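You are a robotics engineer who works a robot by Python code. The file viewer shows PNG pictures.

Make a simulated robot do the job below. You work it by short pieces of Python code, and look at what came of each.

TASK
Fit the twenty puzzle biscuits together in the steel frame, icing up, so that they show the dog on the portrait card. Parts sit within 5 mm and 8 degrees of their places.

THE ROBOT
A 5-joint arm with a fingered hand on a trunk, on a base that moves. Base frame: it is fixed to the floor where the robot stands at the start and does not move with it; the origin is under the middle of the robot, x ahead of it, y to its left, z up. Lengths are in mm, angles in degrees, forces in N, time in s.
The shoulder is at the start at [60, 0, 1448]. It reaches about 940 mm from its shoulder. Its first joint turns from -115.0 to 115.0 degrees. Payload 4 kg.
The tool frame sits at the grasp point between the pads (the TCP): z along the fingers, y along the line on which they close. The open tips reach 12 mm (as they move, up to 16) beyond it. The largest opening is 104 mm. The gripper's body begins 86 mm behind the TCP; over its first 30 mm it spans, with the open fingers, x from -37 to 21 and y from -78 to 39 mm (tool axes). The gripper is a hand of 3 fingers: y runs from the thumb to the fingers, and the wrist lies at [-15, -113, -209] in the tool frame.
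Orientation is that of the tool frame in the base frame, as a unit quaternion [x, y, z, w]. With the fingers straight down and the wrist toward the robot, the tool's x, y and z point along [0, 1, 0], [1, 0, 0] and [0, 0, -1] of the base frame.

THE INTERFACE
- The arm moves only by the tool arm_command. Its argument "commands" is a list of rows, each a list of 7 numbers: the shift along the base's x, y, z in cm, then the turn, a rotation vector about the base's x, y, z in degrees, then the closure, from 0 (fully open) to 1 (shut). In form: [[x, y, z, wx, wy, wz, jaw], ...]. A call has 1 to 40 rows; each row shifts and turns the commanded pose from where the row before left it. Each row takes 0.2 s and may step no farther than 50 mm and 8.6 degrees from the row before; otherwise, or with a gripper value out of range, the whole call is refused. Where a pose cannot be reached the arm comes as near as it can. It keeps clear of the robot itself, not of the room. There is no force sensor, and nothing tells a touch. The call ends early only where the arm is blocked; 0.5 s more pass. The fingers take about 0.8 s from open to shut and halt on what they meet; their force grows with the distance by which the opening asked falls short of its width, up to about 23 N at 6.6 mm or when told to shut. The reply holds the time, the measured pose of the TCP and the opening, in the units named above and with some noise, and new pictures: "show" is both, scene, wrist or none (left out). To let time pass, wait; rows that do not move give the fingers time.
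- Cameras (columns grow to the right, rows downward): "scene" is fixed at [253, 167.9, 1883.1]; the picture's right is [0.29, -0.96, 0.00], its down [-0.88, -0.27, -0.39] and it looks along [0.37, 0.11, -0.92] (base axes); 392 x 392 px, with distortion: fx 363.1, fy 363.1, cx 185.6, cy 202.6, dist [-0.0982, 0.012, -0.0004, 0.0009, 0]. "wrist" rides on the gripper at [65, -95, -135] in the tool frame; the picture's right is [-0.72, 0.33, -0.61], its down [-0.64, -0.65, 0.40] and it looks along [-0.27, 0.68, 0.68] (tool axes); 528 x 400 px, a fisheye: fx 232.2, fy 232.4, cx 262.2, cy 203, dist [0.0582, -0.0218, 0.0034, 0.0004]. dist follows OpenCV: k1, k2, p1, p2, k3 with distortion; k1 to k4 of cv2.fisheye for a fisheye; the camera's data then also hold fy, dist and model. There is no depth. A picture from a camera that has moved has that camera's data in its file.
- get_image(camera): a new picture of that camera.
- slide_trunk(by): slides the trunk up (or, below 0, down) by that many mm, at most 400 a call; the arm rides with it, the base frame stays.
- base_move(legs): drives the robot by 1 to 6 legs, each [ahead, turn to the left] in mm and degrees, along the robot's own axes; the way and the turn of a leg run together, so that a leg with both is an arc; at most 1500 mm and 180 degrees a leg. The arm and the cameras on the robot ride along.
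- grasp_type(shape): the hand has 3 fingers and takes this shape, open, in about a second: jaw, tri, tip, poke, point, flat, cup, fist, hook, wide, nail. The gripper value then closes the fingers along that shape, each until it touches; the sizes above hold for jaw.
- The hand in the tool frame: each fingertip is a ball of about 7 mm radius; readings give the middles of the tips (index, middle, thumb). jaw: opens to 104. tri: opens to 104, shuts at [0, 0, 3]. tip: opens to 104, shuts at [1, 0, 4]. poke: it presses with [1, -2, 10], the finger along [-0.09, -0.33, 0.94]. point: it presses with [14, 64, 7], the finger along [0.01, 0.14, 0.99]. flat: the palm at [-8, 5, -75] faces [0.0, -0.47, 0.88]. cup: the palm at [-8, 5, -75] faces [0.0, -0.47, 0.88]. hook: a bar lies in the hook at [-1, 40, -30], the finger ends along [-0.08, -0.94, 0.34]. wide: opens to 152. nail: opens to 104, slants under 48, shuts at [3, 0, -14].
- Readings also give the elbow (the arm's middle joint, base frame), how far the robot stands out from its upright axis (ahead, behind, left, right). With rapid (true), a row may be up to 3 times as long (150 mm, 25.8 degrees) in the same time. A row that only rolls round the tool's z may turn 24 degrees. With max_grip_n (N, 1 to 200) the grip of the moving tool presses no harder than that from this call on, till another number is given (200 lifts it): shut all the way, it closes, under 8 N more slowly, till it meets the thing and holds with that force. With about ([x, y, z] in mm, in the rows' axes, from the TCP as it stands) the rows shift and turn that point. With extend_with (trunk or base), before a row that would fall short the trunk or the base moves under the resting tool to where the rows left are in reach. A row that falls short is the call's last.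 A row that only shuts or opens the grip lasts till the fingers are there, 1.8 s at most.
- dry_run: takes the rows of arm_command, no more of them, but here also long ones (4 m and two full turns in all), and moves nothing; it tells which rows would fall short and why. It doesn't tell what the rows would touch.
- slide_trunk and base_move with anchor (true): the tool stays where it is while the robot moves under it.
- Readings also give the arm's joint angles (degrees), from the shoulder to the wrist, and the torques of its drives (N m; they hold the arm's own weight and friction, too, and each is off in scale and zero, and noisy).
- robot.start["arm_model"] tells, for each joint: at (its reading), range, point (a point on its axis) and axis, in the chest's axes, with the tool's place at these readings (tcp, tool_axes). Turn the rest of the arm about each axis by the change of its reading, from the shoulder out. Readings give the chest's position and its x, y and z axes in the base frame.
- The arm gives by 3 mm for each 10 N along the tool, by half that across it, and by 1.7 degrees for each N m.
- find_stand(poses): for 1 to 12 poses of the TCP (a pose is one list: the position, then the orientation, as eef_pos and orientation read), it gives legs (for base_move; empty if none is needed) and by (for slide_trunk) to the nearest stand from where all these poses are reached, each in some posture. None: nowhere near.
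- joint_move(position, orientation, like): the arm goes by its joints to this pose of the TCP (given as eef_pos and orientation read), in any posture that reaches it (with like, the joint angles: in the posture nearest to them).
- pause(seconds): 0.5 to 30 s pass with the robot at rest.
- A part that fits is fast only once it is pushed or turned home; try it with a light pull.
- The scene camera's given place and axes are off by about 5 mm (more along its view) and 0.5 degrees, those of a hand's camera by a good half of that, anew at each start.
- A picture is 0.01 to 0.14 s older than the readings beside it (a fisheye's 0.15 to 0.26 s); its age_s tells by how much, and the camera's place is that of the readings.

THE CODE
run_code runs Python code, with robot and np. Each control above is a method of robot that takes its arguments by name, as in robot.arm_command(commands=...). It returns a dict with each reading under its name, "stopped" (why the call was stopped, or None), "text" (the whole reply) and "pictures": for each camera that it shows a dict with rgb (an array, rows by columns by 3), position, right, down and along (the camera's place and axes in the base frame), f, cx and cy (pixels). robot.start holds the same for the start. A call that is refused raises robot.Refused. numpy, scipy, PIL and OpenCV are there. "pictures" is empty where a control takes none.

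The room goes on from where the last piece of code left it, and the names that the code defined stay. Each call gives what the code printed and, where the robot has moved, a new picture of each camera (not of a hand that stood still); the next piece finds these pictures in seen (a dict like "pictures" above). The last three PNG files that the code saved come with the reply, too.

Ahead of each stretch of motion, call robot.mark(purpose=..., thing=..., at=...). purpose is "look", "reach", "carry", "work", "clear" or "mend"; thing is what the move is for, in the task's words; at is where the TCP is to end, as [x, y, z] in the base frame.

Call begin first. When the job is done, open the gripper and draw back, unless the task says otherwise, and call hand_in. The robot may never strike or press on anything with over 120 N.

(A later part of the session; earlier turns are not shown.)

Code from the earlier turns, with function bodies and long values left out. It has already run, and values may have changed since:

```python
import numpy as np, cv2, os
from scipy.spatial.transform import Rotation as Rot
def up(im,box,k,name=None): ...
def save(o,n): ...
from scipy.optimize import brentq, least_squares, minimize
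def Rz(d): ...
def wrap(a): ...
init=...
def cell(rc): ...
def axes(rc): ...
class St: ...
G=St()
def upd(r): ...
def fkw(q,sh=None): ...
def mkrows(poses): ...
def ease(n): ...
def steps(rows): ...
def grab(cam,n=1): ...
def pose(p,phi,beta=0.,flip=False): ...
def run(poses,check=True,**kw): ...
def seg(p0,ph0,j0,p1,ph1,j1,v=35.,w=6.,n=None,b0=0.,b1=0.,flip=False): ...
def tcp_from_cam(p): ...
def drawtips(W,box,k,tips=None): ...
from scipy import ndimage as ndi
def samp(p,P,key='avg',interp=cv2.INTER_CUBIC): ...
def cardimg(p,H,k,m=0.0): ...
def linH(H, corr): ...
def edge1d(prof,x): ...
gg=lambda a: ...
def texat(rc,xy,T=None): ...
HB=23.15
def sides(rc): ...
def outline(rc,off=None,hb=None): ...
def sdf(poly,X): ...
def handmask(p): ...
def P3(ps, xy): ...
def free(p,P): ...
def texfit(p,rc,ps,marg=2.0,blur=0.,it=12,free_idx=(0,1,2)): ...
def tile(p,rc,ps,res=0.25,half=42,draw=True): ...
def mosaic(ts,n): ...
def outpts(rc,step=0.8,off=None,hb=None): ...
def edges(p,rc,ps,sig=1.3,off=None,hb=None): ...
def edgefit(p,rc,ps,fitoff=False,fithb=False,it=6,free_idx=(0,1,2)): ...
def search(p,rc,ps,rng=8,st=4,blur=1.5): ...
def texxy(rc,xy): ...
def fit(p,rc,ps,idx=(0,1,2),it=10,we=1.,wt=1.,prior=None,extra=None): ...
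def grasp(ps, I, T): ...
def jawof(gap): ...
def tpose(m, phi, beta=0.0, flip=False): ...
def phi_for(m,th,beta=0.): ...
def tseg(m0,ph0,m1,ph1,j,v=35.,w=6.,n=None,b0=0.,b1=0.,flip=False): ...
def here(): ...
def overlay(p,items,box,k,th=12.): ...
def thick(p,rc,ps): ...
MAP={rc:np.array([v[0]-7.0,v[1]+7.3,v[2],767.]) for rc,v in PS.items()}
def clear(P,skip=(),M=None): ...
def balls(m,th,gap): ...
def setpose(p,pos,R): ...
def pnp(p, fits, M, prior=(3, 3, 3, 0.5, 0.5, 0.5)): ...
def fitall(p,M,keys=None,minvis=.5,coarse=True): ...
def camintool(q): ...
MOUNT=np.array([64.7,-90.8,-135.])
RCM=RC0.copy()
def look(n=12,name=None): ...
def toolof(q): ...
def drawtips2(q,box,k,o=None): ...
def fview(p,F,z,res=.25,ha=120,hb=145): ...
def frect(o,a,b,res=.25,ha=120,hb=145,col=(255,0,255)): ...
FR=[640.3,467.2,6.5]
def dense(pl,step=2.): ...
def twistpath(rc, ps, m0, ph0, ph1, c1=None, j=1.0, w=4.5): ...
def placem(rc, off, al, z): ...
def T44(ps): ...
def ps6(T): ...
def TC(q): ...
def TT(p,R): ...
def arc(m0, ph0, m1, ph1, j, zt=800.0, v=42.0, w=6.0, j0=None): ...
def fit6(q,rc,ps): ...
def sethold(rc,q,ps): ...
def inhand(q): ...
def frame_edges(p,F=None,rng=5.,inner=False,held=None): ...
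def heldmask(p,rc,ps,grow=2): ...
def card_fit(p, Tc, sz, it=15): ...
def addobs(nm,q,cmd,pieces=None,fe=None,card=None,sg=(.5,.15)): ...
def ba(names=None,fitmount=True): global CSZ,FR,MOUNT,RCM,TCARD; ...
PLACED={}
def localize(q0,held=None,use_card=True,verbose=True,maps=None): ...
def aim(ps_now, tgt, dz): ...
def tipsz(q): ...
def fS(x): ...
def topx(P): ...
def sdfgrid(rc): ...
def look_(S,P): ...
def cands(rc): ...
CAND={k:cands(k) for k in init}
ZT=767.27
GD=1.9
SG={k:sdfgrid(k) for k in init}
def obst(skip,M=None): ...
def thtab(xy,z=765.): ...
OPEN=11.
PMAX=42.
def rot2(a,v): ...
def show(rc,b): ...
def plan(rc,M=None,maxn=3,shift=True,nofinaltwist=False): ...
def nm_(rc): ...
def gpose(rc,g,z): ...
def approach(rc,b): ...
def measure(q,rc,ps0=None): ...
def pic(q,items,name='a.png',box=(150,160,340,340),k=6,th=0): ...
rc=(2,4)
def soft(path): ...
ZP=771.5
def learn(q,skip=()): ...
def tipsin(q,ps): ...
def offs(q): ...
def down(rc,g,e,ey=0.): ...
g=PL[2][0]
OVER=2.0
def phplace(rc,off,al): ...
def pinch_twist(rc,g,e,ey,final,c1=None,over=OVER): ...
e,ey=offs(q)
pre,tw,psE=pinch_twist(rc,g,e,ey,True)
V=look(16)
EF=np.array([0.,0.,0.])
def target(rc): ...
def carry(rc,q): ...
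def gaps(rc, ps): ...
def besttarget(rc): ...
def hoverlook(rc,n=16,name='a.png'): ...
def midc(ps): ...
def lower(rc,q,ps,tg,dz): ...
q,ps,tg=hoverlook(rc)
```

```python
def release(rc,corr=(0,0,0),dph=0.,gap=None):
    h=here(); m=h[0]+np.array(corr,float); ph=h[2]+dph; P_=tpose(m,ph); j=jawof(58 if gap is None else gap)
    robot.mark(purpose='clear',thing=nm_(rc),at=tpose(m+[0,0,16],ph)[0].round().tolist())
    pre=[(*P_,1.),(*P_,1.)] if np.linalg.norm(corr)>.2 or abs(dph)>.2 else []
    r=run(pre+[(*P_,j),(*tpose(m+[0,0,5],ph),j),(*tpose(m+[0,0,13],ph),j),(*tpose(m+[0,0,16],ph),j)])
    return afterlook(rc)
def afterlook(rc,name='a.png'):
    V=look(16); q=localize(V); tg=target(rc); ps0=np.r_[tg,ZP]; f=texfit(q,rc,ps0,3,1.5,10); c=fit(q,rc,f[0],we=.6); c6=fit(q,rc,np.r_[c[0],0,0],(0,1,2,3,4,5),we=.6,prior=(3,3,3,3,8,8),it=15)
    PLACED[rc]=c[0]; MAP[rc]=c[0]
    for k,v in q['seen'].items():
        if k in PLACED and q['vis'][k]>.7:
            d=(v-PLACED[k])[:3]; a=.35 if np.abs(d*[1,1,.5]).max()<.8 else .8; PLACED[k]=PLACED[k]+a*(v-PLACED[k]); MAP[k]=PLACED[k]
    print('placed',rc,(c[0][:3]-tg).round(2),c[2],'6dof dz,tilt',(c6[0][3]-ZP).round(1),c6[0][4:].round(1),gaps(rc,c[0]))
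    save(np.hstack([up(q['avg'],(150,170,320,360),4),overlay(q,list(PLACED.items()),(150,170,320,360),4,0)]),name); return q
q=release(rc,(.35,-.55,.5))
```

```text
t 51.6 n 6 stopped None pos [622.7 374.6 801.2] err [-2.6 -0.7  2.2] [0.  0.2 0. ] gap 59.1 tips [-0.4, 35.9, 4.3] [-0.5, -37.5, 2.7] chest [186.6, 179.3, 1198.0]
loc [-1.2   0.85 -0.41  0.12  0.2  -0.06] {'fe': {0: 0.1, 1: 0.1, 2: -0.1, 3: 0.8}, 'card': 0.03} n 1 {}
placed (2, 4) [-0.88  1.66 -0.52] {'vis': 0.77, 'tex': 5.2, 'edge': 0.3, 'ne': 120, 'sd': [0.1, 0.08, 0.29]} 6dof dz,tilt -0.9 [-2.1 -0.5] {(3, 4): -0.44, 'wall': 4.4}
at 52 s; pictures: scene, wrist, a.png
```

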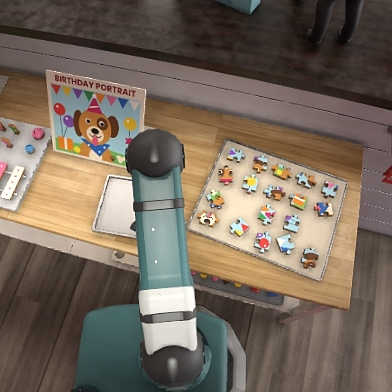

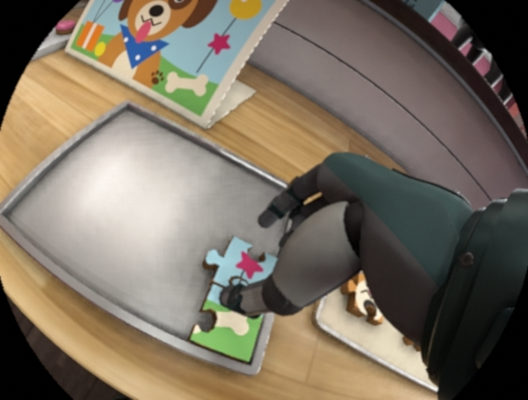

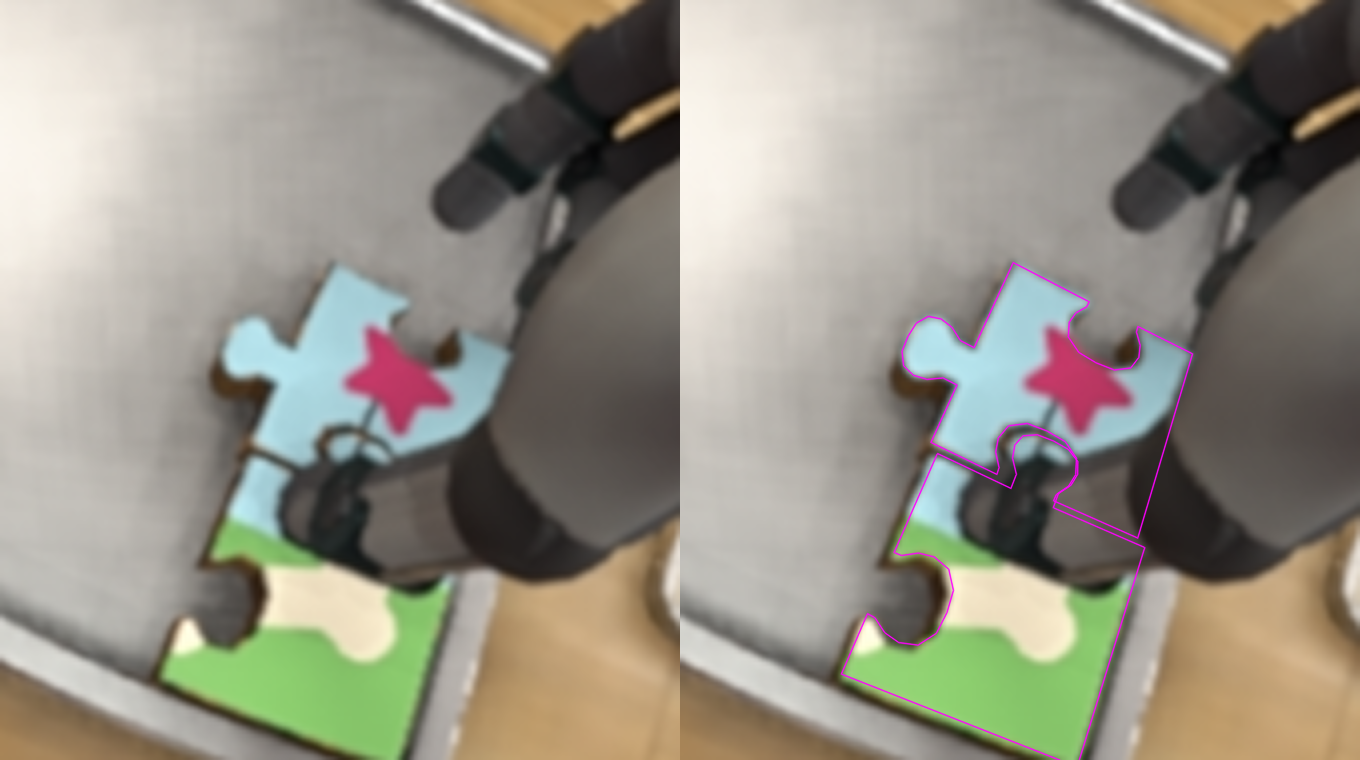

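```python
WIND=5.2; KG=0.33
PLAN_SRC='''
def plan(rc,M=None,maxn=3,shift=True):
    M=MAP if M is None else M; ps=M[rc]; Dob=obst(rc,M); c0=ps[:2]
    CS=[c for c in CAND[rc] if c['dev']<=20 and c['mg']>=2 and (round(float((c['I']@Rz(c['al'])[:2,1])))%2==0 or c['dev']<=2)]
    al=np.array([c['al'] for c in CS],float); I=np.array([c['I'] for c in CS]); T=np.array([c['T'] for c in CS]); dev=np.array([c['dev'] for c in CS]); mg=np.array([c['mg'] for c in CS]); dd=np.array([c['d'] for c in CS])
    u=rot2(al,np.array([1.,0])); v=rot2(al,np.array([0,1.])); ys=ps[2]+np.arange(-120,121)*2.; i0=120; pl=dense(outline(rc))
    lat=v@pl.T-(I*v).sum(1)[:,None]; levL=lat.max(1); levR=-lat.min(1)
    def tip_(g,tw):
        L=np.where(tw>0,levL[g],levR[g]); return np.minimum(abs(tw)/20,1)*(np.maximum(0,22-L)*2.5+np.where((L<13)&(abs(tw)>6),1e6,0))
    pp,tp,okp=thtab(cell(rc),780.); thP=wrap(FR[2]+al); phP=np.interp(-thP,-tp,pp,left=99,right=99); phP[np.interp(phP,pp,okp*1.)<1]=99
    def ownpen(ph):
        e=((7+GD*np.sin(np.radians(abs(ph))))/np.cos(np.radians(ph))-7)[...,None]*-np.sign(ph)[...,None]*v[:,None]
        return np.maximum(0,6.8-np.minimum(look_(SG[rc],I[:,None]+e),look_(SG[rc],T[:,None]+e)))
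    def tables(c):
        phs,ths,okk=thtab(c); th=wrap(ys[None]+al[:,None]); ph=np.interp(-th,-ths,phs,left=99,right=99); ok=(abs(ph)<=PMAX)&(np.interp(ph,phs,okk*1.)>=1); ph=np.where(ok,ph,0)
        e=(-np.tan(np.radians(ph))*6)[...,None]*v[:,None]
        def cl(op):
            o=[]
            for B_,sg,rr in((I,1,0),(T,-1,1)):
                b=(B_+sg*u*op/2)[:,None]+0*e
                o+=[Dob(c+rot2(ys[None],b))-rr,Dob(c+rot2(ys[None],b+e))-rr]
            return np.min(o,0)
        ca=cl(OPEN); cc=cl(-3); cp=Dob(c+rot2(ys[:,None],pl[None])).min(1)
        pen=(ph/43)**4*6+ownpen(ph)*5
        return dict(ph=ph,ths=ths,phs=phs,start=np.where(ok&(ca>9.3),pen+np.maximum(0,12.5-ca)*5,1e5),end=np.where(ok&(ca>7.5),pen+np.maximum(0,10-ca)*3,1e5),bad=np.cumsum(~(ok&(cc>8.5)&(cp>2.5)[None]),1),ca=ca)
    cg=100+(dev/14)**2*8+np.maximum(0,4.5-mg)*4
    cf=(dd/15)**2*20+(dev/14)**2*8+np.maximum(0,dd-2)*1.+(phP/30)**2*8+np.where(abs(phP)>36,1e5,0)+ownpen(np.clip(phP,-45,45)[:,None])[:,0]*8+np.maximum(0,4-mg)*3
    t0=tables(c0); gx_=np.stack(np.meshgrid(*[np.arange(-24,25,3.)]*2),-1).reshape(-1,2); sc=np.minimum(Dob(c0+gx_),54)-.22*np.linalg.norm(gx_,axis=1)
    best=None
    for c1 in ([c0,c0+gx_[sc.argmax()]] if shift and np.linalg.norm(gx_[sc.argmax()])>0 else [c0]):
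        t=t0 if c1 is c0 else tables(c1); ex=np.linalg.norm(c1-c0)*.3
        V=np.full(len(ys),1e6); V[i0]=ex; back=[]
        for n in range(1,maxn+1):
            tt=t0 if n==1 else t; st=tt['start']; Vn=np.full(len(ys),1e6); bp={}
            for g in np.nonzero(((st+V[None]).min(1)<1e4))[0]:
                a=np.nonzero(st[g]+V<1e4)[0]; base=V[a]+st[g,a]+cg[g]; bad=t['bad'][g]
                if cf[g]<1e4:
                    s_=phP[g]+KG*dd[g]-tt['ph'][g,a]; phE=tt['ph'][g,a]+np.where(abs(s_)>1,s_+WIND*np.sign(s_),0); ov=np.maximum(0,abs(phE)-40.5); phE=np.clip(phE,-40.5,40.5)
                    dy=wrap(np.interp(phE,t['phs'],t['ths'])-al[g]-ys[a]); b=np.clip(a+np.round(dy/2).astype(int),1,len(ys)-1)
                    tot=base+cf[g]+tip_(g,dy)+abs(dy)*.12+(dy/45)**2*8+np.maximum(0,ov-2)*12+np.where((bad[np.maximum(a,b)]-bad[np.minimum(a,b)-1]>0)|(abs(dy)>95),1e5,0); k=tot.argmin()
                    if tot[k]<1e4 and (best is None or tot[k]<best[0]):
                        seq=[(g,a[k],dy[k])]; y=a[k]
                        for bp_ in back[::-1]: g_,a_=bp_[y]; seq.insert(0,(g_,a_,(y-a_)*2.)); y=a_
                        best=(tot[k],c1,[dict(CS[g_],y0=ys[a_],tw=float(tw),ph0=round(float((t0 if j==0 else t)['ph'][g_,a_])),ca=round(float((t0 if j==0 else t)['ca'][g_,a_]),1)) for j,(g_,a_,tw) in enumerate(seq)],float(phP[g]))
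                if n<maxn:
                    b=np.nonzero(t['end'][g]<1e4)[0]
                    if not len(b): continue
                    hi=np.maximum(a[:,None],b[None]); lo=np.minimum(a[:,None],b[None]); tot=base[:,None]+t['end'][g,b][None]+tip_(g,(b[None]-a[:,None])*2.)+(hi-lo)*.12+np.where((bad[hi]-bad[np.maximum(lo-1,0)]>0)|(hi-lo>50),1e5,0)
                    k=tot.argmin(0); tv=tot[k,np.arange(len(b))]
                    for j in np.nonzero(tv<np.minimum(Vn[b],1e4))[0]: Vn[b[j]]=tv[j]; bp[b[j]]=(g,a[k[j]])
            V=Vn; back.append(bp)
            if best is not None and best[0]<100*(n+1): break
    return best
'''
exec(PLAN_SRC)
def pinch_twist(rc,g,e,ey,final,c1=None):
    m,th,gap=grasp(MAP[rc],g['I'],g['T']); m=np.r_[m,ZT-GD]-e; ph=phi_for(m,th-ey); P_=tpose(m,ph); psc=MAP[rc]-np.r_[e[:2],ey,0]
    c1=psc[:2] if c1 is None else c1-e[:2]
    if final:
        phP=phplace(rc,(g['I']+g['T'])/2,g['al'])[1]; s_=phP+KG*g['d']-ph; ph1=float(np.clip(ph+(s_+WIND*np.sign(s_) if abs(s_)>1 else 0),-43,43))
    else:
        m1=np.r_[c1+rot2(MAP[rc][2]+g['tw'],(g['I']+g['T'])/2),m[2]]; ph1=float(np.clip(phi_for(m1,th+g['tw']-ey),-44,44))
    path,psE,cp,cb=twistpath(rc,psc,m,ph,ph1,c1,w=5.5); psE=psE+np.r_[e[:2],ey,0]
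    print('twist',round(ph,1),'->',round(ph1,1),'rows',len(path),'clear',cp,cb); G.tw=(ph,ph1,g['d'])
    pre=[(*P_,G.jaw)] if np.linalg.norm(P_[0]-G.p)>.5 else []
    return pre+[(*P_,1.)],path,psE
for k in sorted(init):
    if k not in PLACED: show(k,plan(k))
```

```text
(0, 0) cost 220 shift [0. 0.] phP 22 [(88, 'dev', 2, 'd', -18, 'mg', 8.5, 'ph', 17, 'tw', 68, 'cl', 25.8), (4, 'dev', 4, 'd', -1, 'mg', 5.5, 'ph', 33, 'tw', 17, 'cl', 34.3)]
(0, 1) cost 281 shift [0. 0.] phP 30 [(276, 'dev', 6, 'd', 11, 'mg', 6.0, 'ph', -5, 'tw', -48, 'cl', 12.8), (352, 'dev', 8, 'd', 12, 'mg', 4.5, 'ph', -28, 'tw', -76, 'cl', 13.1)]
(0, 2) cost 252 shift [0. 0.] phP 17 [(272, 'dev', 2, 'd', 21, 'mg', 4.0, 'ph', -9, 'tw', -56, 'cl', 27.2), (0, 'dev', 0, 'd', -8, 'mg', 5.0, 'ph', -40, 'tw', -71, 'cl', 27.8)]
(0, 3) cost 143 shift [0. 0.] phP 3 [(14, 'dev', 14, 'd', -9, 'mg', 4.0, 'ph', -26, 'tw', -39, 'cl', 13.6)]
(0, 4) cost 348 shift [-6. -6.] phP 9 [(176, 'dev', 4, 'd', -4, 'mg', 5.0, 'ph', 23, 'tw', 74, 'cl', 19.9), (88, 'dev', 2, 'd', -20, 'mg', 6.5, 'ph', 39, 'tw', 88, 'cl', 15.9), (0, 'dev', 0, 'd', 6, 'mg', 5.0, 'ph', 39, 'tw', 34, 'cl', 17.3)]
(1, 0) cost 370 shift [6. 9.] phP -34 [(180, 'dev', 0, 'd', -20, 'mg', 3.5, 'ph', -16, 'tw', 24, 'cl', 11.8), (92, 'dev', 2, 'd', -18, 'mg', 8.5, 'ph', 39, 'tw', 80, 'cl', 13.0), (74, 'dev', 16, 'd', -3, 'mg', 5.5, 'ph', -13, 'tw', 26, 'cl', 14.7)]
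(1, 1) cost 340 shift [-3.  6.] phP 11 [(90, 'dev', 0, 'd', 21, 'mg', 4.5, 'ph', -11, 'tw', -6, 'cl', 12.8), (88, 'dev', 2, 'd', -22, 'mg', 4.0, 'ph', -5, 'tw', 38, 'cl', 12.5), (14, 'dev', 14, 'd', 0, 'mg', 4.5, 'ph', 24, 'tw', 21, 'cl', 18.8)]
(1, 2) cost 370 shift [  0. -12.] phP 17 [(178, 'dev', 2, 'd', -22, 'mg', 4.5, 'ph', -10, 'tw', 30, 'cl', 25.8), (90, 'dev', 0, 'd', -17, 'mg', 9.0, 'ph', 41, 'tw', 88, 'cl', 12.9), (2, 'dev', 2, 'd', -17, 'mg', 4.5, 'ph', 41, 'tw', 34, 'cl', 13.3)]
(1, 3) cost 252 shift [0. 0.] phP 15 [(272, 'dev', 2, 'd', 22, 'mg', 4.5, 'ph', -29, 'tw', -80, 'cl', 15.0), (0, 'dev', 0, 'd', -10, 'mg', 4.5, 'ph', -39, 'tw', -66, 'cl', 15.5)]
(1, 4) cost 154 shift [0. 0.] phP 10 [(0, 'dev', 0, 'd', 18, 'mg', 4.5, 'ph', -6, 'tw', -36, 'cl', 29.1)]
(2, 0) cost 280 shift [12. -6.] phP 32 [(272, 'dev', 2, 'd', 22, 'mg', 14.0, 'ph', -20, 'tw', -70, 'cl', 14.3), (0, 'dev', 0, 'd', -13, 'mg', 4.5, 'ph', -40, 'tw', -82, 'cl', 13.4)]
(2, 1) cost 158 shift [0. 0.] phP -33 [(72, 'dev', 18, 'd', 5, 'mg', 4.5, 'ph', 2, 'tw', 43, 'cl', 15.1)]
(2, 2) cost 370 shift [0. 0.] phP 16 [(180, 'dev', 0, 'd', -14, 'mg', 6.0, 'ph', 1, 'tw', 48, 'cl', 11.8), (92, 'dev', 2, 'd', -15, 'mg', 2.0, 'ph', 38, 'tw', 84, 'cl', 14.0), (6, 'dev', 6, 'd', -12, 'mg', 5.0, 'ph', 41, 'tw', 35, 'cl', 15.0)]
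(2, 3) cost 253 shift [0. 0.] phP 18 [(82, 'dev', 8, 'd', -12, 'mg', 7.0, 'ph', -4, 'tw', 38, 'cl', 14.7), (358, 'dev', 2, 'd', -17, 'mg', 4.0, 'ph', 37, 'tw', 31, 'cl', 22.6)]
(3, 0) cost 287 shift [0. 0.] phP 31 [(282, 'dev', 12, 'd', 6, 'mg', 9.0, 'ph', -19, 'tw', -68, 'cl', 16.0), (4, 'dev', 4, 'd', 11, 'mg', 4.5, 'ph', -34, 'tw', -82, 'cl', 12.7)]
(3, 1) cost 121 shift [0. 0.] phP 23 [(6, 'dev', 6, 'd', 1, 'mg', 4.5, 'ph', -7, 'tw', -44, 'cl', 12.6)]
(3, 2) cost 339 shift [0. 0.] phP 33 [(266, 'dev', 4, 'd', 7, 'mg', 5.0, 'ph', -39, 'tw', -86, 'cl', 17.0), (352, 'dev', 8, 'd', 16, 'mg', 2.5, 'ph', -39, 'tw', -86, 'cl', 22.5)]
(3, 3) cost 362 shift [  6. -12.] phP 22 [(268, 'dev', 2, 'd', -20, 'mg', 4.0, 'ph', -28, 'tw', 0, 'cl', 28.6), (272, 'dev', 2, 'd', 19, 'mg', 4.5, 'ph', -34, 'tw', -84, 'cl', 12.5), (356, 'dev', 4, 'd', -6, 'mg', 5.0, 'ph', -34, 'tw', -72, 'cl', 28.6)]
at 52 s; pictures: none, as the robot has not moved
```

```python
def cands(rc):
    S=sdfgrid(rc); out=[]; t=np.arange(52,10,-.25); com=np.stack(np.nonzero(S<0),1).mean(0)/2-56
    for al in range(0,360,2):
        dev=abs(wrap(al*4))/4
        if dev>21: continue
        u=Rz(al)[:2,0]; v=Rz(al)[:2,1]; ds=np.arange(-24,24.01,.5); R_=[]
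        for sg in (1,-1):
            P=v*ds[:,None,None]+sg*u*t[None,:,None]; k=np.argmax(look_(S,P)<7,1); C_=P[np.arange(len(ds)),k]
            g=np.stack([look_(S,C_+[.3,0])-look_(S,C_-[.3,0]),look_(S,C_+[0,.3])-look_(S,C_-[0,.3])],1); g/=np.linalg.norm(g,axis=1,keepdims=True)+1e-9
            cp=C_-7*g; flat=(np.abs(g).max(1)>.997)&(np.abs(np.abs(cp).max(1)-HB)<.5)&(sg*(g@u)>.85)
            ang=np.degrees(np.arccos(np.clip(sg*(g@u),-1,1))); head=(np.abs(cp).max(1)>HB+12.5)&(ang<22)
            R_.append((C_,flat|head,ang,head))
        ok=R_[0][1]&R_[1][1]; mg=ndi.distance_transform_edt(ok)*.5
        for i in np.nonzero((mg>=1.5)&(np.arange(len(ds))%2==0))[0]:
            nh=int(R_[0][3][i])+int(R_[1][3][i])
            out.append(dict(al=al,dev=max(R_[0][2][i],R_[1][2][i],dev if nh else 0,7*nh**.5),d=ds[i]-com@v,mg=mg[i],I=R_[0][0][i],T=R_[1][0][i],nh=nh))
    return out
CAND={k:cands(k) for k in init}
for k in sorted(init):
    if k not in PLACED: show(k,plan(k))
```

```text
(0, 0) cost 186 shift [0. 0.] phP -35 [(72, 'dev', 18, 'd', -2, 'mg', 3.5, 'ph', 33, 'tw', 84, 'cl', 26.3)]
(0, 1) cost 252 shift [0. 0.] phP 23 [(278, 'dev', 8, 'd', 11, 'mg', 5.0, 'ph', -6, 'tw', -50, 'cl', 13.1), (358, 'dev', 7, 'd', -2, 'mg', 4.5, 'ph', -33, 'tw', -72, 'cl', 19.8)]
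(0, 2) cost 249 shift [0. 0.] phP 17 [(276, 'dev', 9, 'd', -1, 'mg', 5.5, 'ph', -12, 'tw', -60, 'cl', 13.1), (0, 'dev', 0, 'd', -8, 'mg', 5.0, 'ph', -35, 'tw', -67, 'cl', 26.7)]
(0, 3) cost 122 shift [0. 0.] phP 15 [(358, 'dev', 7, 'd', 2, 'mg', 5.5, 'ph', -12, 'tw', -42, 'cl', 11.9)]
(0, 4) cost 354 shift [-6. -6.] phP 8 [(178, 'dev', 2, 'd', -16, 'mg', 5.0, 'ph', 21, 'tw', 72, 'cl', 24.5), (90, 'dev', 0, 'd', -18, 'mg', 3.5, 'ph', 39, 'tw', 88, 'cl', 16.8), (2, 'dev', 2, 'd', 6, 'mg', 4.0, 'ph', 39, 'tw', 36, 'cl', 17.6)]
(1, 0) cost 333 shift [6. 9.] phP -34 [(162, 'dev', 18, 'd', 6, 'mg', 3.5, 'ph', -3, 'tw', 42, 'cl', 9.4), (74, 'dev', 16, 'd', 1, 'mg', 9.5, 'ph', 39, 'tw', 87, 'cl', 15.0)]
(1, 1) cost 261 shift [0. 0.] phP 11 [(100, 'dev', 10, 'd', 6, 'mg', 2.0, 'ph', -19, 'tw', 18, 'cl', 13.3), (14, 'dev', 14, 'd', 0, 'mg', 4.5, 'ph', 41, 'tw', 34, 'cl', 21.2)]
(1, 2) cost 352 shift [  0. -12.] phP 17 [(178, 'dev', 9, 'd', -2, 'mg', 4.5, 'ph', -10, 'tw', 30, 'cl', 18.4), (90, 'dev', 0, 'd', -17, 'mg', 7.0, 'ph', 41, 'tw', 88, 'cl', 12.9), (2, 'dev', 9, 'd', 2, 'mg', 4.5, 'ph', 41, 'tw', 26, 'cl', 22.6)]
(1, 3) cost 258 shift [0. 0.] phP 15 [(270, 'dev', 0, 'd', 20, 'mg', 3.5, 'ph', -27, 'tw', -78, 'cl', 15.0), (0, 'dev', 0, 'd', -10, 'mg', 4.5, 'ph', -42, 'tw', -68, 'cl', 15.7)]
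(1, 4) cost 119 shift [0. 0.] phP 9 [(2, 'dev', 9, 'd', 0, 'mg', 4.5, 'ph', -8, 'tw', -30, 'cl', 11.9)]
(2, 0) cost 283 shift [12. -6.] phP 32 [(272, 'dev', 2, 'd', 18, 'mg', 5.0, 'ph', -20, 'tw', -70, 'cl', 11.8), (0, 'dev', 0, 'd', -13, 'mg', 4.5, 'ph', -40, 'tw', -82, 'cl', 13.4)]
(2, 1) cost 158 shift [0. 0.] phP -33 [(72, 'dev', 18, 'd', 5, 'mg', 4.5, 'ph', 2, 'tw', 43, 'cl', 15.1)]
(2, 2) cost 371 shift [0. 0.] phP 16 [(180, 'dev', 0, 'd', -14, 'mg', 6.0, 'ph', 1, 'tw', 46, 'cl', 11.8), (94, 'dev', 4, 'd', -16, 'mg', 2.0, 'ph', 38, 'tw', 86, 'cl', 12.8), (6, 'dev', 6, 'd', -12, 'mg', 5.0, 'ph', 41, 'tw', 35, 'cl', 15.0)]
(2, 3) cost 230 shift [0. 0.] phP 18 [(82, 'dev', 8, 'd', -12, 'mg', 7.0, 'ph', -4, 'tw', 38, 'cl', 14.7), (358, 'dev', 9, 'd', 0, 'mg', 5.0, 'ph', 37, 'tw', 24, 'cl', 19.8)]
(3, 0) cost 274 shift [0. 0.] phP 33 [(278, 'dev', 8, 'd', 10, 'mg', 7.5, 'ph', -16, 'tw', -64, 'cl', 18.3), (2, 'dev', 7, 'd', -5, 'mg', 4.5, 'ph', -37, 'tw', -82, 'cl', 18.4)]
(3, 1) cost 121 shift [0. 0.] phP 23 [(6, 'dev', 6, 'd', 1, 'mg', 4.5, 'ph', -7, 'tw', -44, 'cl', 12.6)]
(3, 2) cost 280 shift [-9.  9.] phP 33 [(266, 'dev', 4, 'd', 7, 'mg', 5.0, 'ph', -39, 'tw', -86, 'cl', 17.0), (352, 'dev', 8, 'd', 0, 'mg', 6.0, 'ph', -39, 'tw', -84, 'cl', 12.9)]
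(3, 3) cost 279 shift [  6. -12.] phP 26 [(264, 'dev', 9, 'd', -2, 'mg', 3.5, 'ph', -24, 'tw', -76, 'cl', 12.2), (352, 'dev', 8, 'd', -4, 'mg', 5.0, 'ph', -40, 'tw', -80, 'cl', 24.7)]
at 52 s; pictures: none, as the robot has not moved
```

```python
def soft(path):
    (p0,R0,_),(p1,R1,j)=path[-2],path[-1]; rv=Rot.from_matrix(R1@R0.T).as_rotvec()
    f=lambda t:(p0+(p1-p0)*t,Rot.from_rotvec(rv*t).as_matrix()@R0,j)
    return path[:-1]+([f(.7),f(.96)] if np.linalg.norm(p1-p0)>6 else [f(.85)])+[path[-1]]
def same(g,lst):
    return min(lst,key=lambda c:abs(wrap(c['al']-g['al']))+np.linalg.norm(c['I']-g['I']))
def hover_tray(rc,name='a.png'):
    V=look(14); q=localize(V,maps={k:v for k,v in MAP.items() if k!=rc}); MAP[rc]=measure(q,rc); q['seen'][rc]=MAP[rc].copy(); q['vis'][rc]=.9; keep=MAP[rc].copy(); ch=learn(q); MAP[rc]=keep
    if rc in ch: MAP[rc]=measure(q,rc)
    pic(q,[(rc,MAP[rc])],name); return q,ch
def ballclear(rc,g,gap):
    m,th,_=grasp(MAP[rc],g['I'],g['T']); D_=obst(rc); return D_(balls(m,th,gap)).round(1)
def godown(rc,g,q):
    e,ey=offs(q); gapnow=(1-G.jaw)*104.3; bc=ballclear(rc,g,gapnow); print('ball clearance',bc); assert bc[0]>8.3 and bc[1]>9.
    r=run(down(rc,g,e-[0,0,.6],ey)); print(r['joint torques'])
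    V=look(10); q=localize(V,maps={k:v for k,v in MAP.items() if k!=rc}); t=tipsin(q,MAP[rc]); print('tips',t.round(1).tolist(),'plan',g['I'].round(1),g['T'].round(1)); pic(q,[(rc,MAP[rc])],'b.png'); return q
rc=(1,4); PL=plan(rc); show(rc,PL)
r=run(soft(approach(rc,PL))); q,ch=hover_tray(rc)
if rc not in ch: q=godown(rc,PL[2][0],q)
```

```text
(1, 4) cost 119 shift [0. 0.] phP 9 [(2, 'dev', 9, 'd', 0, 'mg', 4.5, 'ph', -8, 'tw', -30, 'cl', 11.9)]
t 54.5 n 13 stopped None pos [836.8 118.9 787.2] err [ 1.8 -0.5  2. ] [ 0.  -0.2 -0.2] gap 84.6 tips [-0.4, 49.2, 3.6] [0.1, -49.7, 3.1] chest [186.6, 179.1, 1198.0]
loc [ 3.12 -1.6   1.88  0.07 -0.14 -0.18] {} n 5 {}
(1, 4) moved [ 0.04 -0.11 -0.03] {'vis': 1.0, 'tex': 5.8, 'edge': 0.31, 'ne': 146, 'sd': [0.06, 0.05, 0.15]} tex-edge [0.2  0.06 0.16] off {('v', 0, 4): (-2.4, -2.99, 16.1), ('h', 1, 3): (0, 0.14, 22.0), ('v', 1, 4): (-2.4, -2.24, 8.6)}
ball clearance [11.7 55.6]
t 55.7 n 4 stopped None pos [832.  120.5 768.7] err [ 0.  -0.4  1.4] [ 0.1 -0.2 -0.1] gap 84.6 tips [-0.4, 49.2, 3.6] [0.1, -49.7, 3.1] chest [186.6, 179.1, 1198.0]
[0.43, -19.55, -0.98, -4.55, 0.04, -0.8, 0.1]
loc [ 1.23 -1.04  0.54  0.13 -0.16 -0.32] {} n 5 {}
tips [[47.4, -0.7, -2.8], [-51.5, -3.3, -2.6]] plan [43.3 -0.5] [-43.2  -3.5]
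at 56 s; pictures: scene, wrist, a.png, b.png
```

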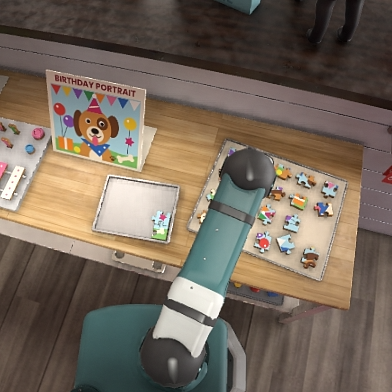

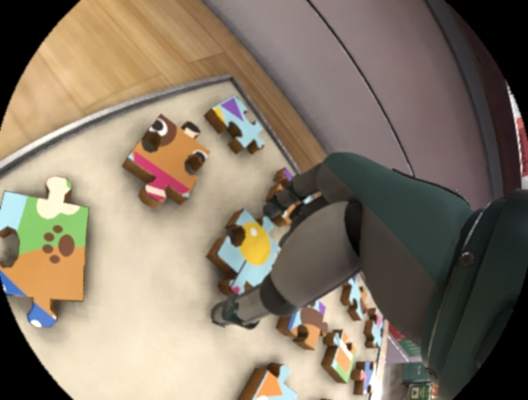

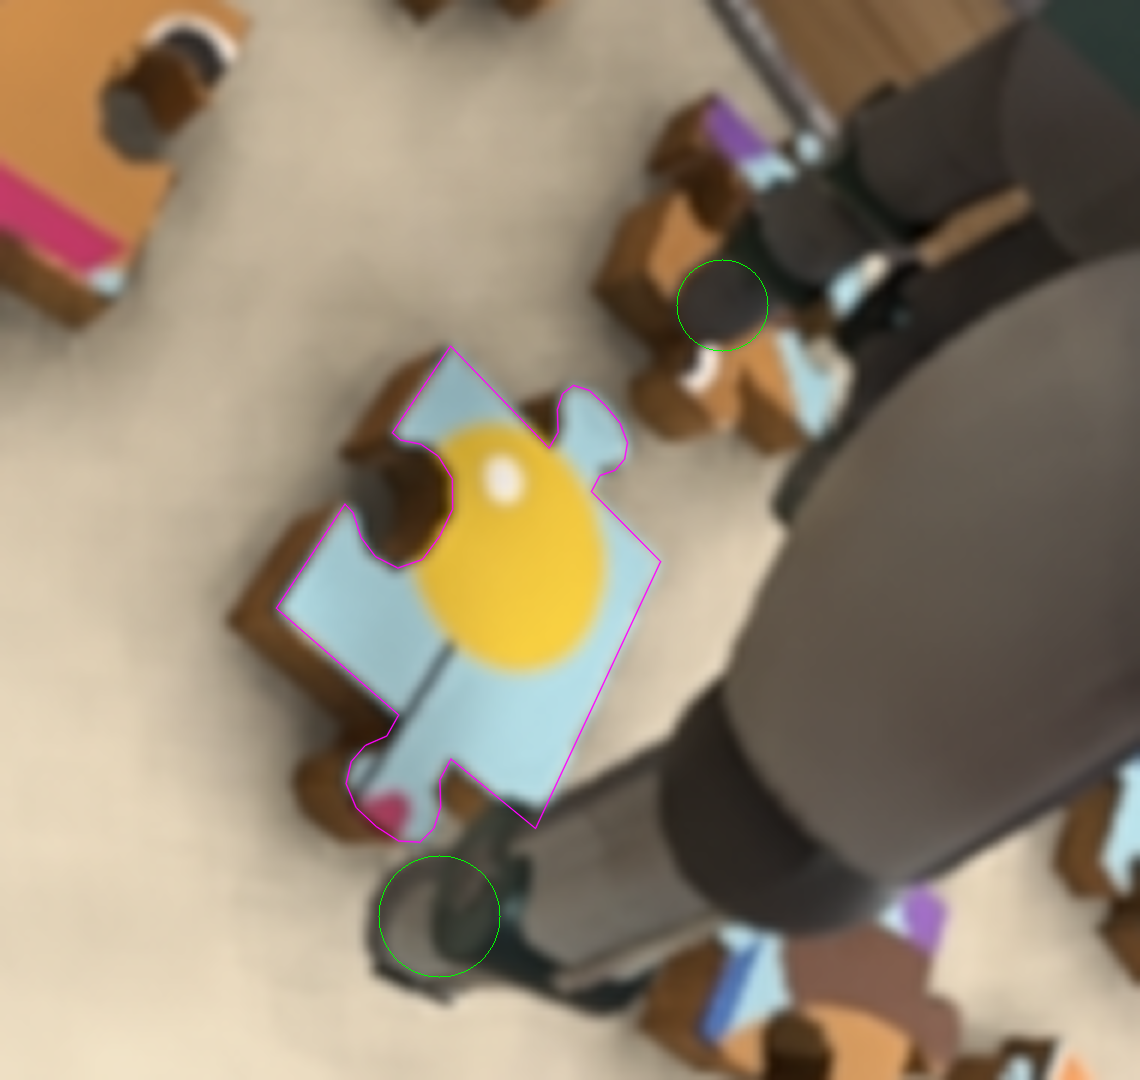

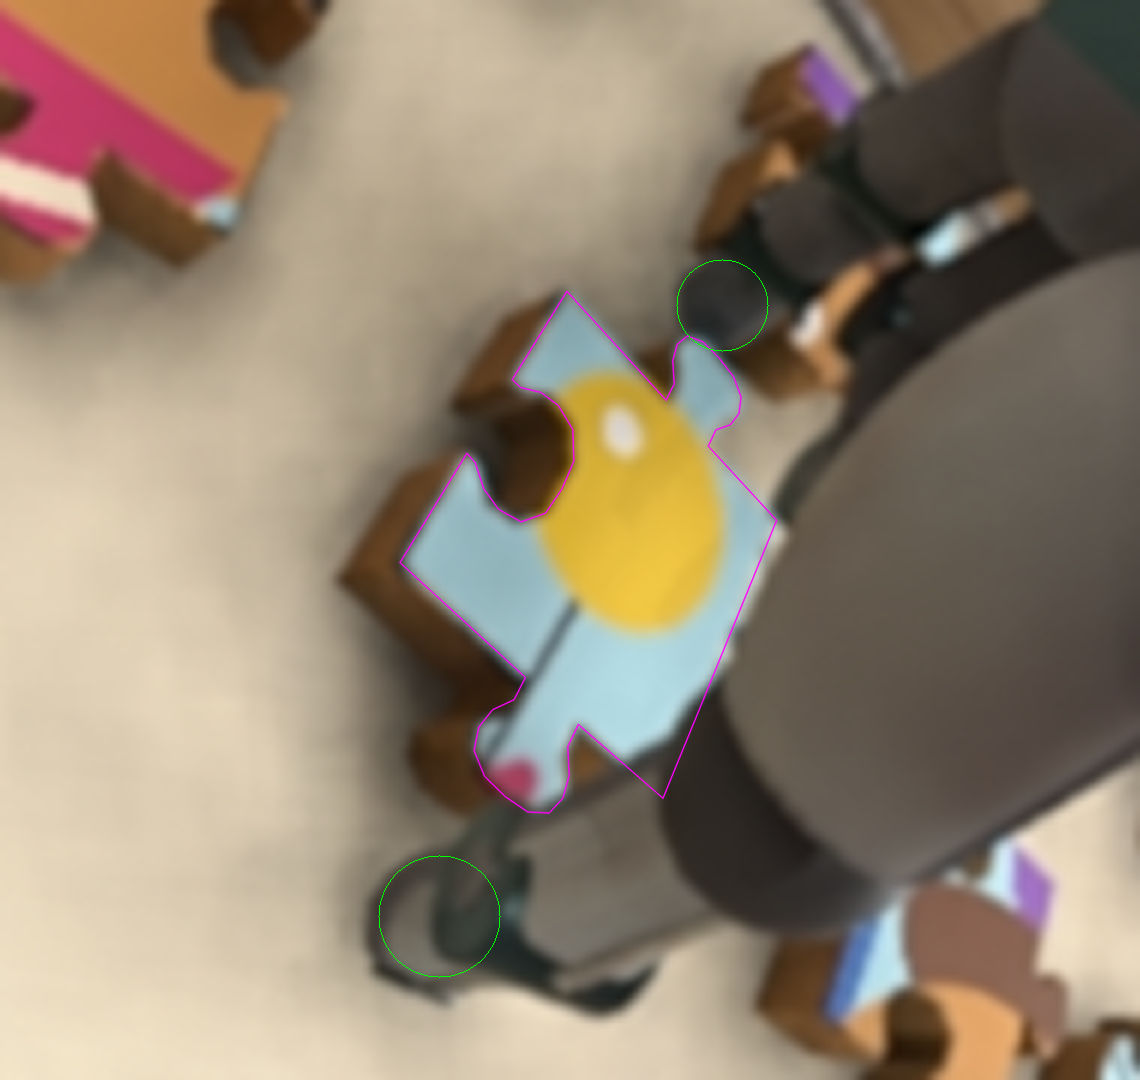

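```python
ET=np.array([.7,-1.2,.5])
def godown(rc,g,q):
    e,ey=offs(q); gapnow=(1-G.jaw)*104.3; bc=ballclear(rc,g,gapnow); print('ball clearance',bc); assert bc[0]>8.3 and bc[1]>9.
    r=run(down(rc,g,(.8*ET+.2*e)*[1,1,0],0.)); print(r['joint torques'])
    V=look(10); q=localize(V,maps={k:v for k,v in MAP.items() if k!=rc}); t=tipsin(q,MAP[rc]); print('tips',t.round(1).tolist(),'plan',g['I'].round(1),g['T'].round(1)); pic(q,[(rc,MAP[rc])],'b.png'); return q
def dotwist(rc,g,q,final,c1=None,name='a.png'):
    e,ey=offs(q); e=e*[1,1,0]+[0,0,min(e[2],.6)-.5]; pre,tw,psE=pinch_twist(rc,g,e,ey,final,c1)
    if len(pre)==2 and np.linalg.norm(pre[0][0]-G.p)<.9: pass
    r=run(pre,max_grip_n=4)
    if abs(G.tw[1]-G.tw[0])>.5 or np.linalg.norm(tw[-1][0]-G.p)>1:
        robot.mark(purpose='work',thing='turn '+nm_(rc),at=tw[-1][0].round().tolist()); r=run(soft(tw))
    V=look(16); q=localize(V,(rc,psE)); MAP[rc]=measure(q,rc,psE); learn(q); print('tips',tipsin(q,MAP[rc]).round(1).tolist(),'6dof',(fit6(q,rc,MAP[rc])[0]-np.r_[MAP[rc],0,0]).round(1)); pic(q,[(rc,MAP[rc])],name,th=12); return q
q=dotwist(rc,PL[2][0],q,True)
```

```text
twist -8.0 -> 13.7 rows 7 clear (17.9, (1, 1)) (24.6, (1, 1))
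t 57.0 n 2 stopped None pos [834.5 120.2 771.1] err [ 0.6 -0.2  2.5] [ 0.2 -0.2 -0.5] gap 68.6 tips [-0.1, 40.3, 3.9] [-0.3, -43.5, 2.9] chest [186.7, 179.1, 1198.0]
t 59.1 n 8 stopped None pos [832.5 118.3 770.9] err [ 0.2 -1.2  2.6] [-0.1 -0.   0. ] gap 67.1 tips [-0.2, 39.2, 3.8] [-0.3, -43.5, 2.9] chest [186.6, 179.2, 1198.0]
loc [ 1.13 -1.18  0.58 -0.05  0.06 -0.1 ] {} n 6 {}
(1, 4) moved [-1.02  1.04  1.03] {'vis': 0.95, 'tex': 5.7, 'edge': 0.26, 'ne': 103, 'sd': [0.07, 0.06, 0.2]} tex-edge [0.32 0.32 0.39] off {('v', 0, 4): (-2.4, -2.72, 4.7), ('h', 1, 3): (0, 0.02, 22.0), ('v', 1, 4): (-2.4, -2.25, 4.4)}
tips [[40.6, -2.2, -2.1], [-42.1, -4.3, -1.2]] 6dof [ 0.7 -0.6  0.2 -1.6 -0.3 -1.7]
at 59 s; pictures: scene, wrist, a.png
```

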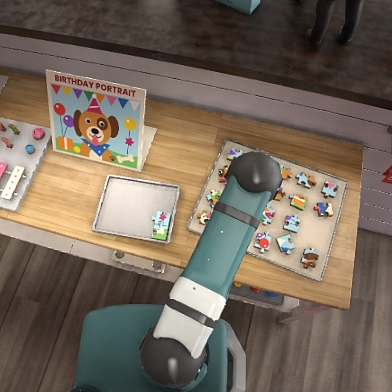

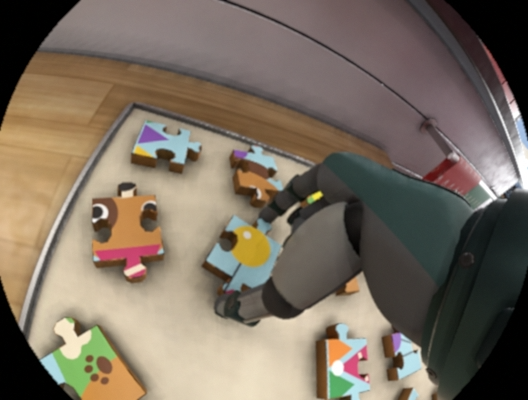

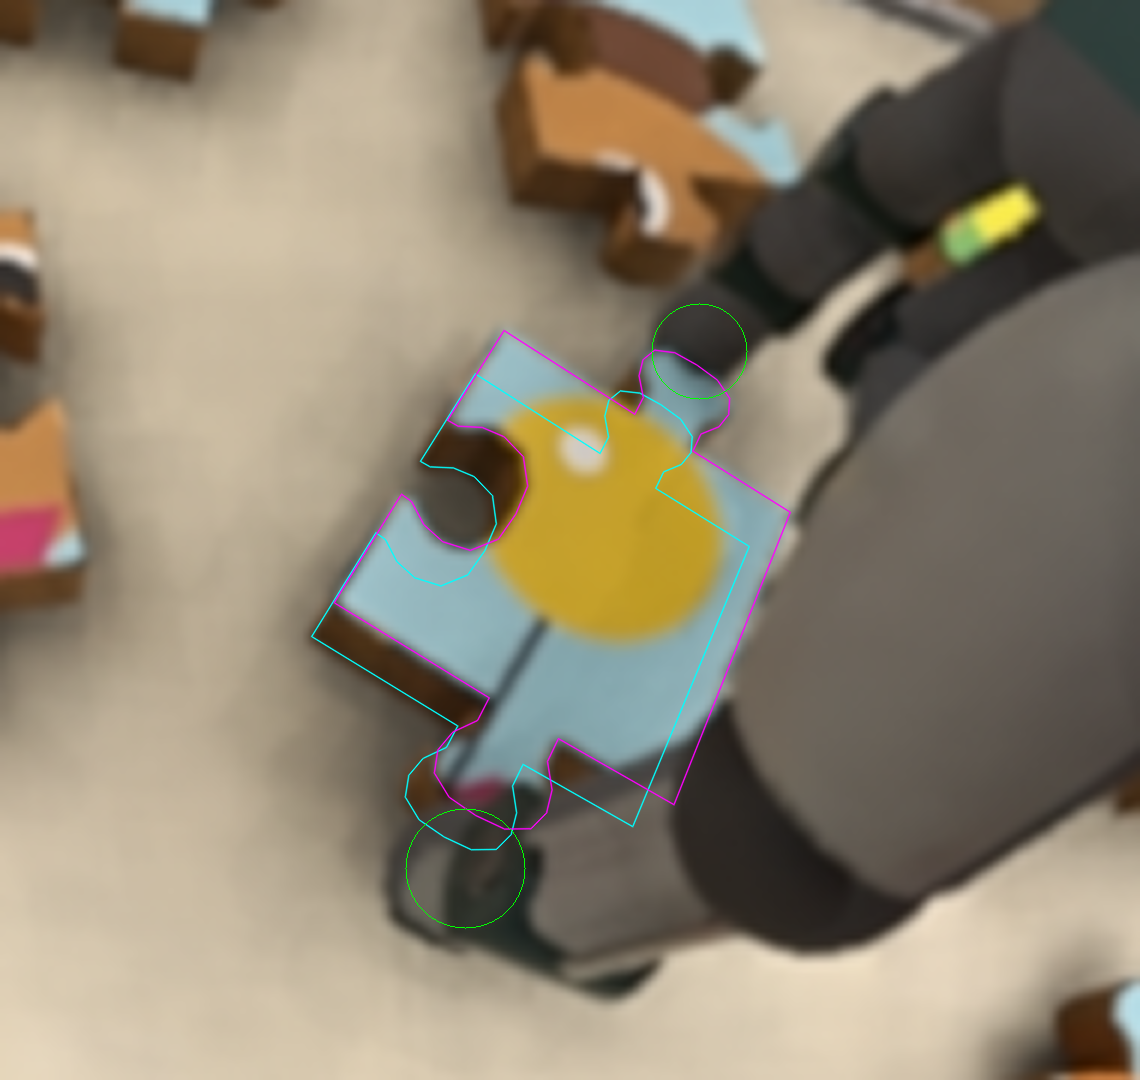

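```python
EF=np.array([-.1,.1,.5]); TILT=[]
def lower(rc,q,ps,tg,ztip=None):
    e,ey=offs(q); d=(e-EF)*[.7,.7,1.]; psa=ps-np.r_[d[:2],ey*.3,d[2],0,0]
    tz=tipsz(q); zt=tz[:,2]-d[2]; lim=[]
    for i,P in enumerate(tz):
        under=757.5+2
        for k,v in PLACED.items():
            if look_(SG[k],rot2(-v[2],P[:2]-v[:2]))<9 and np.linalg.norm(P[:2]-v[:2])<55: under=ZP
        Q=rot2(-FR[2],P[:2]-FR[:2])
        if abs(Q[0])>98-11 or abs(Q[1])>122-11: under=max(under,767.7)
        lim.append(under+(7.3,8.3)[i]+.6-zt[i])
    dz=max(max(lim),ZP+.8-psa[3]); m,ph,pe=aim(psa,tg,dz); h=here(); print('lower',(m-h[0]).round(2),round(ph-h[2],2),pe.round(1),np.round(lim,1))
    robot.mark(purpose='carry',thing=nm_(rc),at=tpose(m,ph)[0].round().tolist())
    zb=min(0,ZP+12+1.5+np.hypot(*ps[4:])*.55-ps[3])
    r=run([(*tpose(m+[0,0,-dz+max(zb,dz*.4)],ph),1.),(*tpose(m+[0,0,-dz+max(zb,dz*.4)-.5],ph),1.),(*tpose(m-[0,0,dz*.15],ph),1.),(*tpose(m,ph),1.)]); print(G.log[-2]['joint torques'],r['joint torques']); return r
r=carry(rc,q); q,ps,tg=hoverlook(rc); print(G.tw)
```

```text
t 61.9 n 13 stopped None pos [674.5 371.1 790. ] err [-0.6  0.8  0.6] [-0.  -0.1 -0. ] gap 65.9 tips [-1.5, 38.6, 3.4] [1.5, -44.4, 3.0] chest [186.7, 179.2, 1198.0]
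loc [ 0.69  1.12  0.49  0.07 -0.04 -0.  ] {'fe': {0: -0.2, 1: 0.0, 2: -0.3, 3: 0.3}, 'card': 0.16} n 3 {(3, 4): [-0.5, 0.6, 0.9]}
in hand change [ 0.25 -0.45 -1.16  0.7   7.7   1.05] {'vis': 0.96, 'tex': 6.1, 'edge': 0.22, 'ne': 112, 'sd': [0.35, 0.09, 0.22, 0.52, 0.53, 0.45]}
piece [674.22 374.46   5.21 788.73   3.15   1.23] err [ 1.06  1.46 -0.11] tgt shift [-0.28  0.45 -1.09] {(2, 4): -0.26, 'wall': 4.2} tips z [786.4 787.2]
(-7.968810382288125, 13.681243818670634, np.float64(-0.234985927000821))
at 62 s; pictures: scene, wrist, a.png
```

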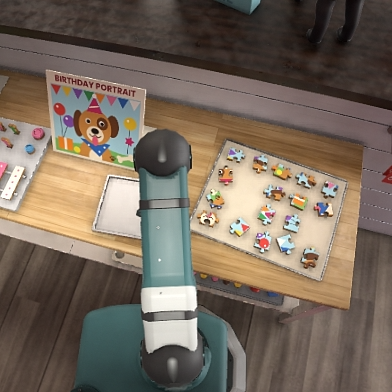

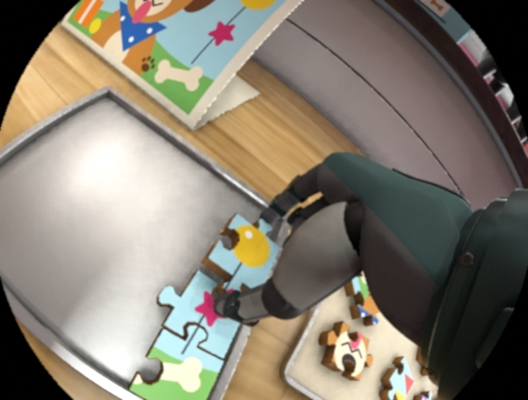

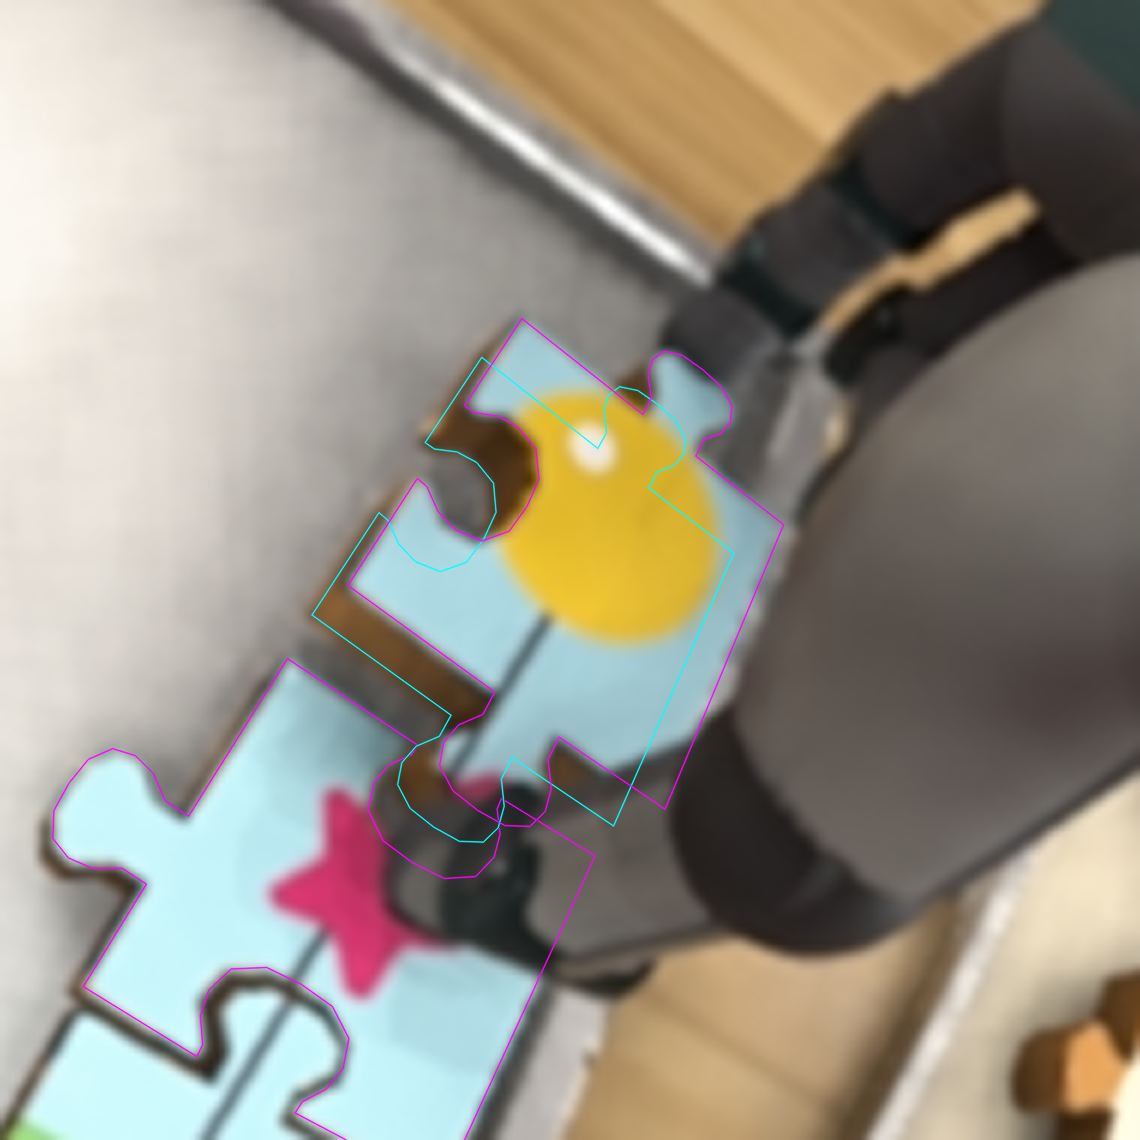

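```python
WIND=7.; KG=.2
def updplaced(q,a0=.5):
    for k,v in q['seen'].items():
        if k in PLACED and q['vis'][k]>.6:
            D_=np.linalg.norm(v[[0,1,3]]-q['position']); d=(v-PLACED[k])[:3]; a=(a0 if np.abs(d*[1,1,.5]).max()<.8 else .8)*min(1,(190/D_)**2)*q['vis'][k]
            PLACED[k]=PLACED[k]+a*(v-PLACED[k]); MAP[k]=PLACED[k]
def hoverlook(rc,n=16,name='a.png'):
    V=look(n); q=localize(V,(rc,ps6(TC(V)@G.hold['TCP']))); updplaced(q); ps,dl,inf=inhand(q); tg=besttarget(rc)
    print('in hand change',dl.round(2),inf['tex'],inf['edge'],inf['vis']); print('piece',ps.round(2),'err',(np.r_[midc(ps)[:2],ps[2]]-tg).round(2),'tgt shift',(tg-target(rc)).round(2),gaps(rc,ps),'tips z',tipsz(q)[:,2].round(1))
    nb=[(k,v) for k,v in PLACED.items() if abs(k[0]-rc[0])<=1 and abs(k[1]-rc[1])<=1]; bx=(160,170,330,350)
    o=overlay(q,nb,bx,5,0); o2=overlay(q,[(rc,ps)],bx,5,12); base=up(q['avg'],bx,5); mk=(o2!=base).any(2); o[mk]=o2[mk]; save(o,name)
    return q,ps,tg
updplaced(q); tg=besttarget(rc); print({k:(v[:3]-target(k)).round(2) for k,v in PLACED.items()},tg-target(rc))
r=lower(rc,q,ps,tg); q,ps,tg=hoverlook(rc)
```

```text
{(3, 4): array([-0.63,  0.26,  0.07]), (2, 4): array([-1.  ,  1.66, -0.41])} [-0.30403185  0.45120413 -1.10689149]
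Traceback (most recent call last):
  File "code55", line 15, in <module>
    r=lower(rc,q,ps,tg); q,ps,tg=hoverlook(rc)
  File "code54", line 9, in lower
    if look_(SG[k],rot2(-v[2],P[:2]-v[:2]))<9 and np.linalg.norm(P[:2]-v[:2])<55: under=ZP
       ~~~~~^^^^^^^^^^^^^^^^^^^^^^^^^^^^^^^
  File "code40", line 22, in look_
    def look_(S,P): return ndi.map_coordinates(S,np.moveaxis((P+56)*2,-1,0),order=1,mode='nearest')
                           ~~~~~~~~~~~~~~~~~~~^^^^^^^^^^^^^^^^^^^^^^^^^^^^^^^^^^^^^^^^^^^^^^^^^^^^^
RuntimeError: input and output rank must be > 0
at 62 s; pictures: none, as the robot has not moved
```

```python
def look_(S,P):
    P=np.asarray(P,float); return ndi.map_coordinates(S,((P.reshape(-1,2)+56)*2).T,order=1,mode='nearest').reshape(P.shape[:-1])
r=lower(rc,q,ps,tg); q,ps,tg=hoverlook(rc)
```

```text
lower [-0.53 -0.73 -6.78] -0.11 [673.1 373.    5.3 781.9   3.    1.2] [-19.   -6.8]
t 63.0 n 4 stopped None pos [673.7 370.6 786.2] err [-0.8  1.   3.5] [ 0.1 -0.1 -0.2] gap 71.8 tips [-0.1, 38.9, 4.6] [-0.8, -43.5, 2.9] chest [186.6, 179.2, 1198.0]
[-0.19, -16.2, -0.51, -1.85, -0.03, -0.88, 0.19] [0.24, -15.68, -0.32, -2.46, -0.01, -0.81, 0.18]
loc [-0.15  0.9   1.55  0.18 -0.03 -0.16] {'fe': {0: -0.3, 1: 0.0, 2: -0.3, 3: 0.3}, 'card': 0.17} n 3 {}
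in hand change [ 0.12 -0.48  0.17 -0.24  6.85  1.03] 6.2 0.21 0.96
piece [672.75 373.4    6.46 782.06   2.31   1.12] err [-0.4   0.26  1.14] tgt shift [-0.28  0.46 -1.08] {(2, 4): 0.42, 'wall': 3.6} tips z [779.7 781.2]
at 63 s; pictures: scene, wrist, a.png
```

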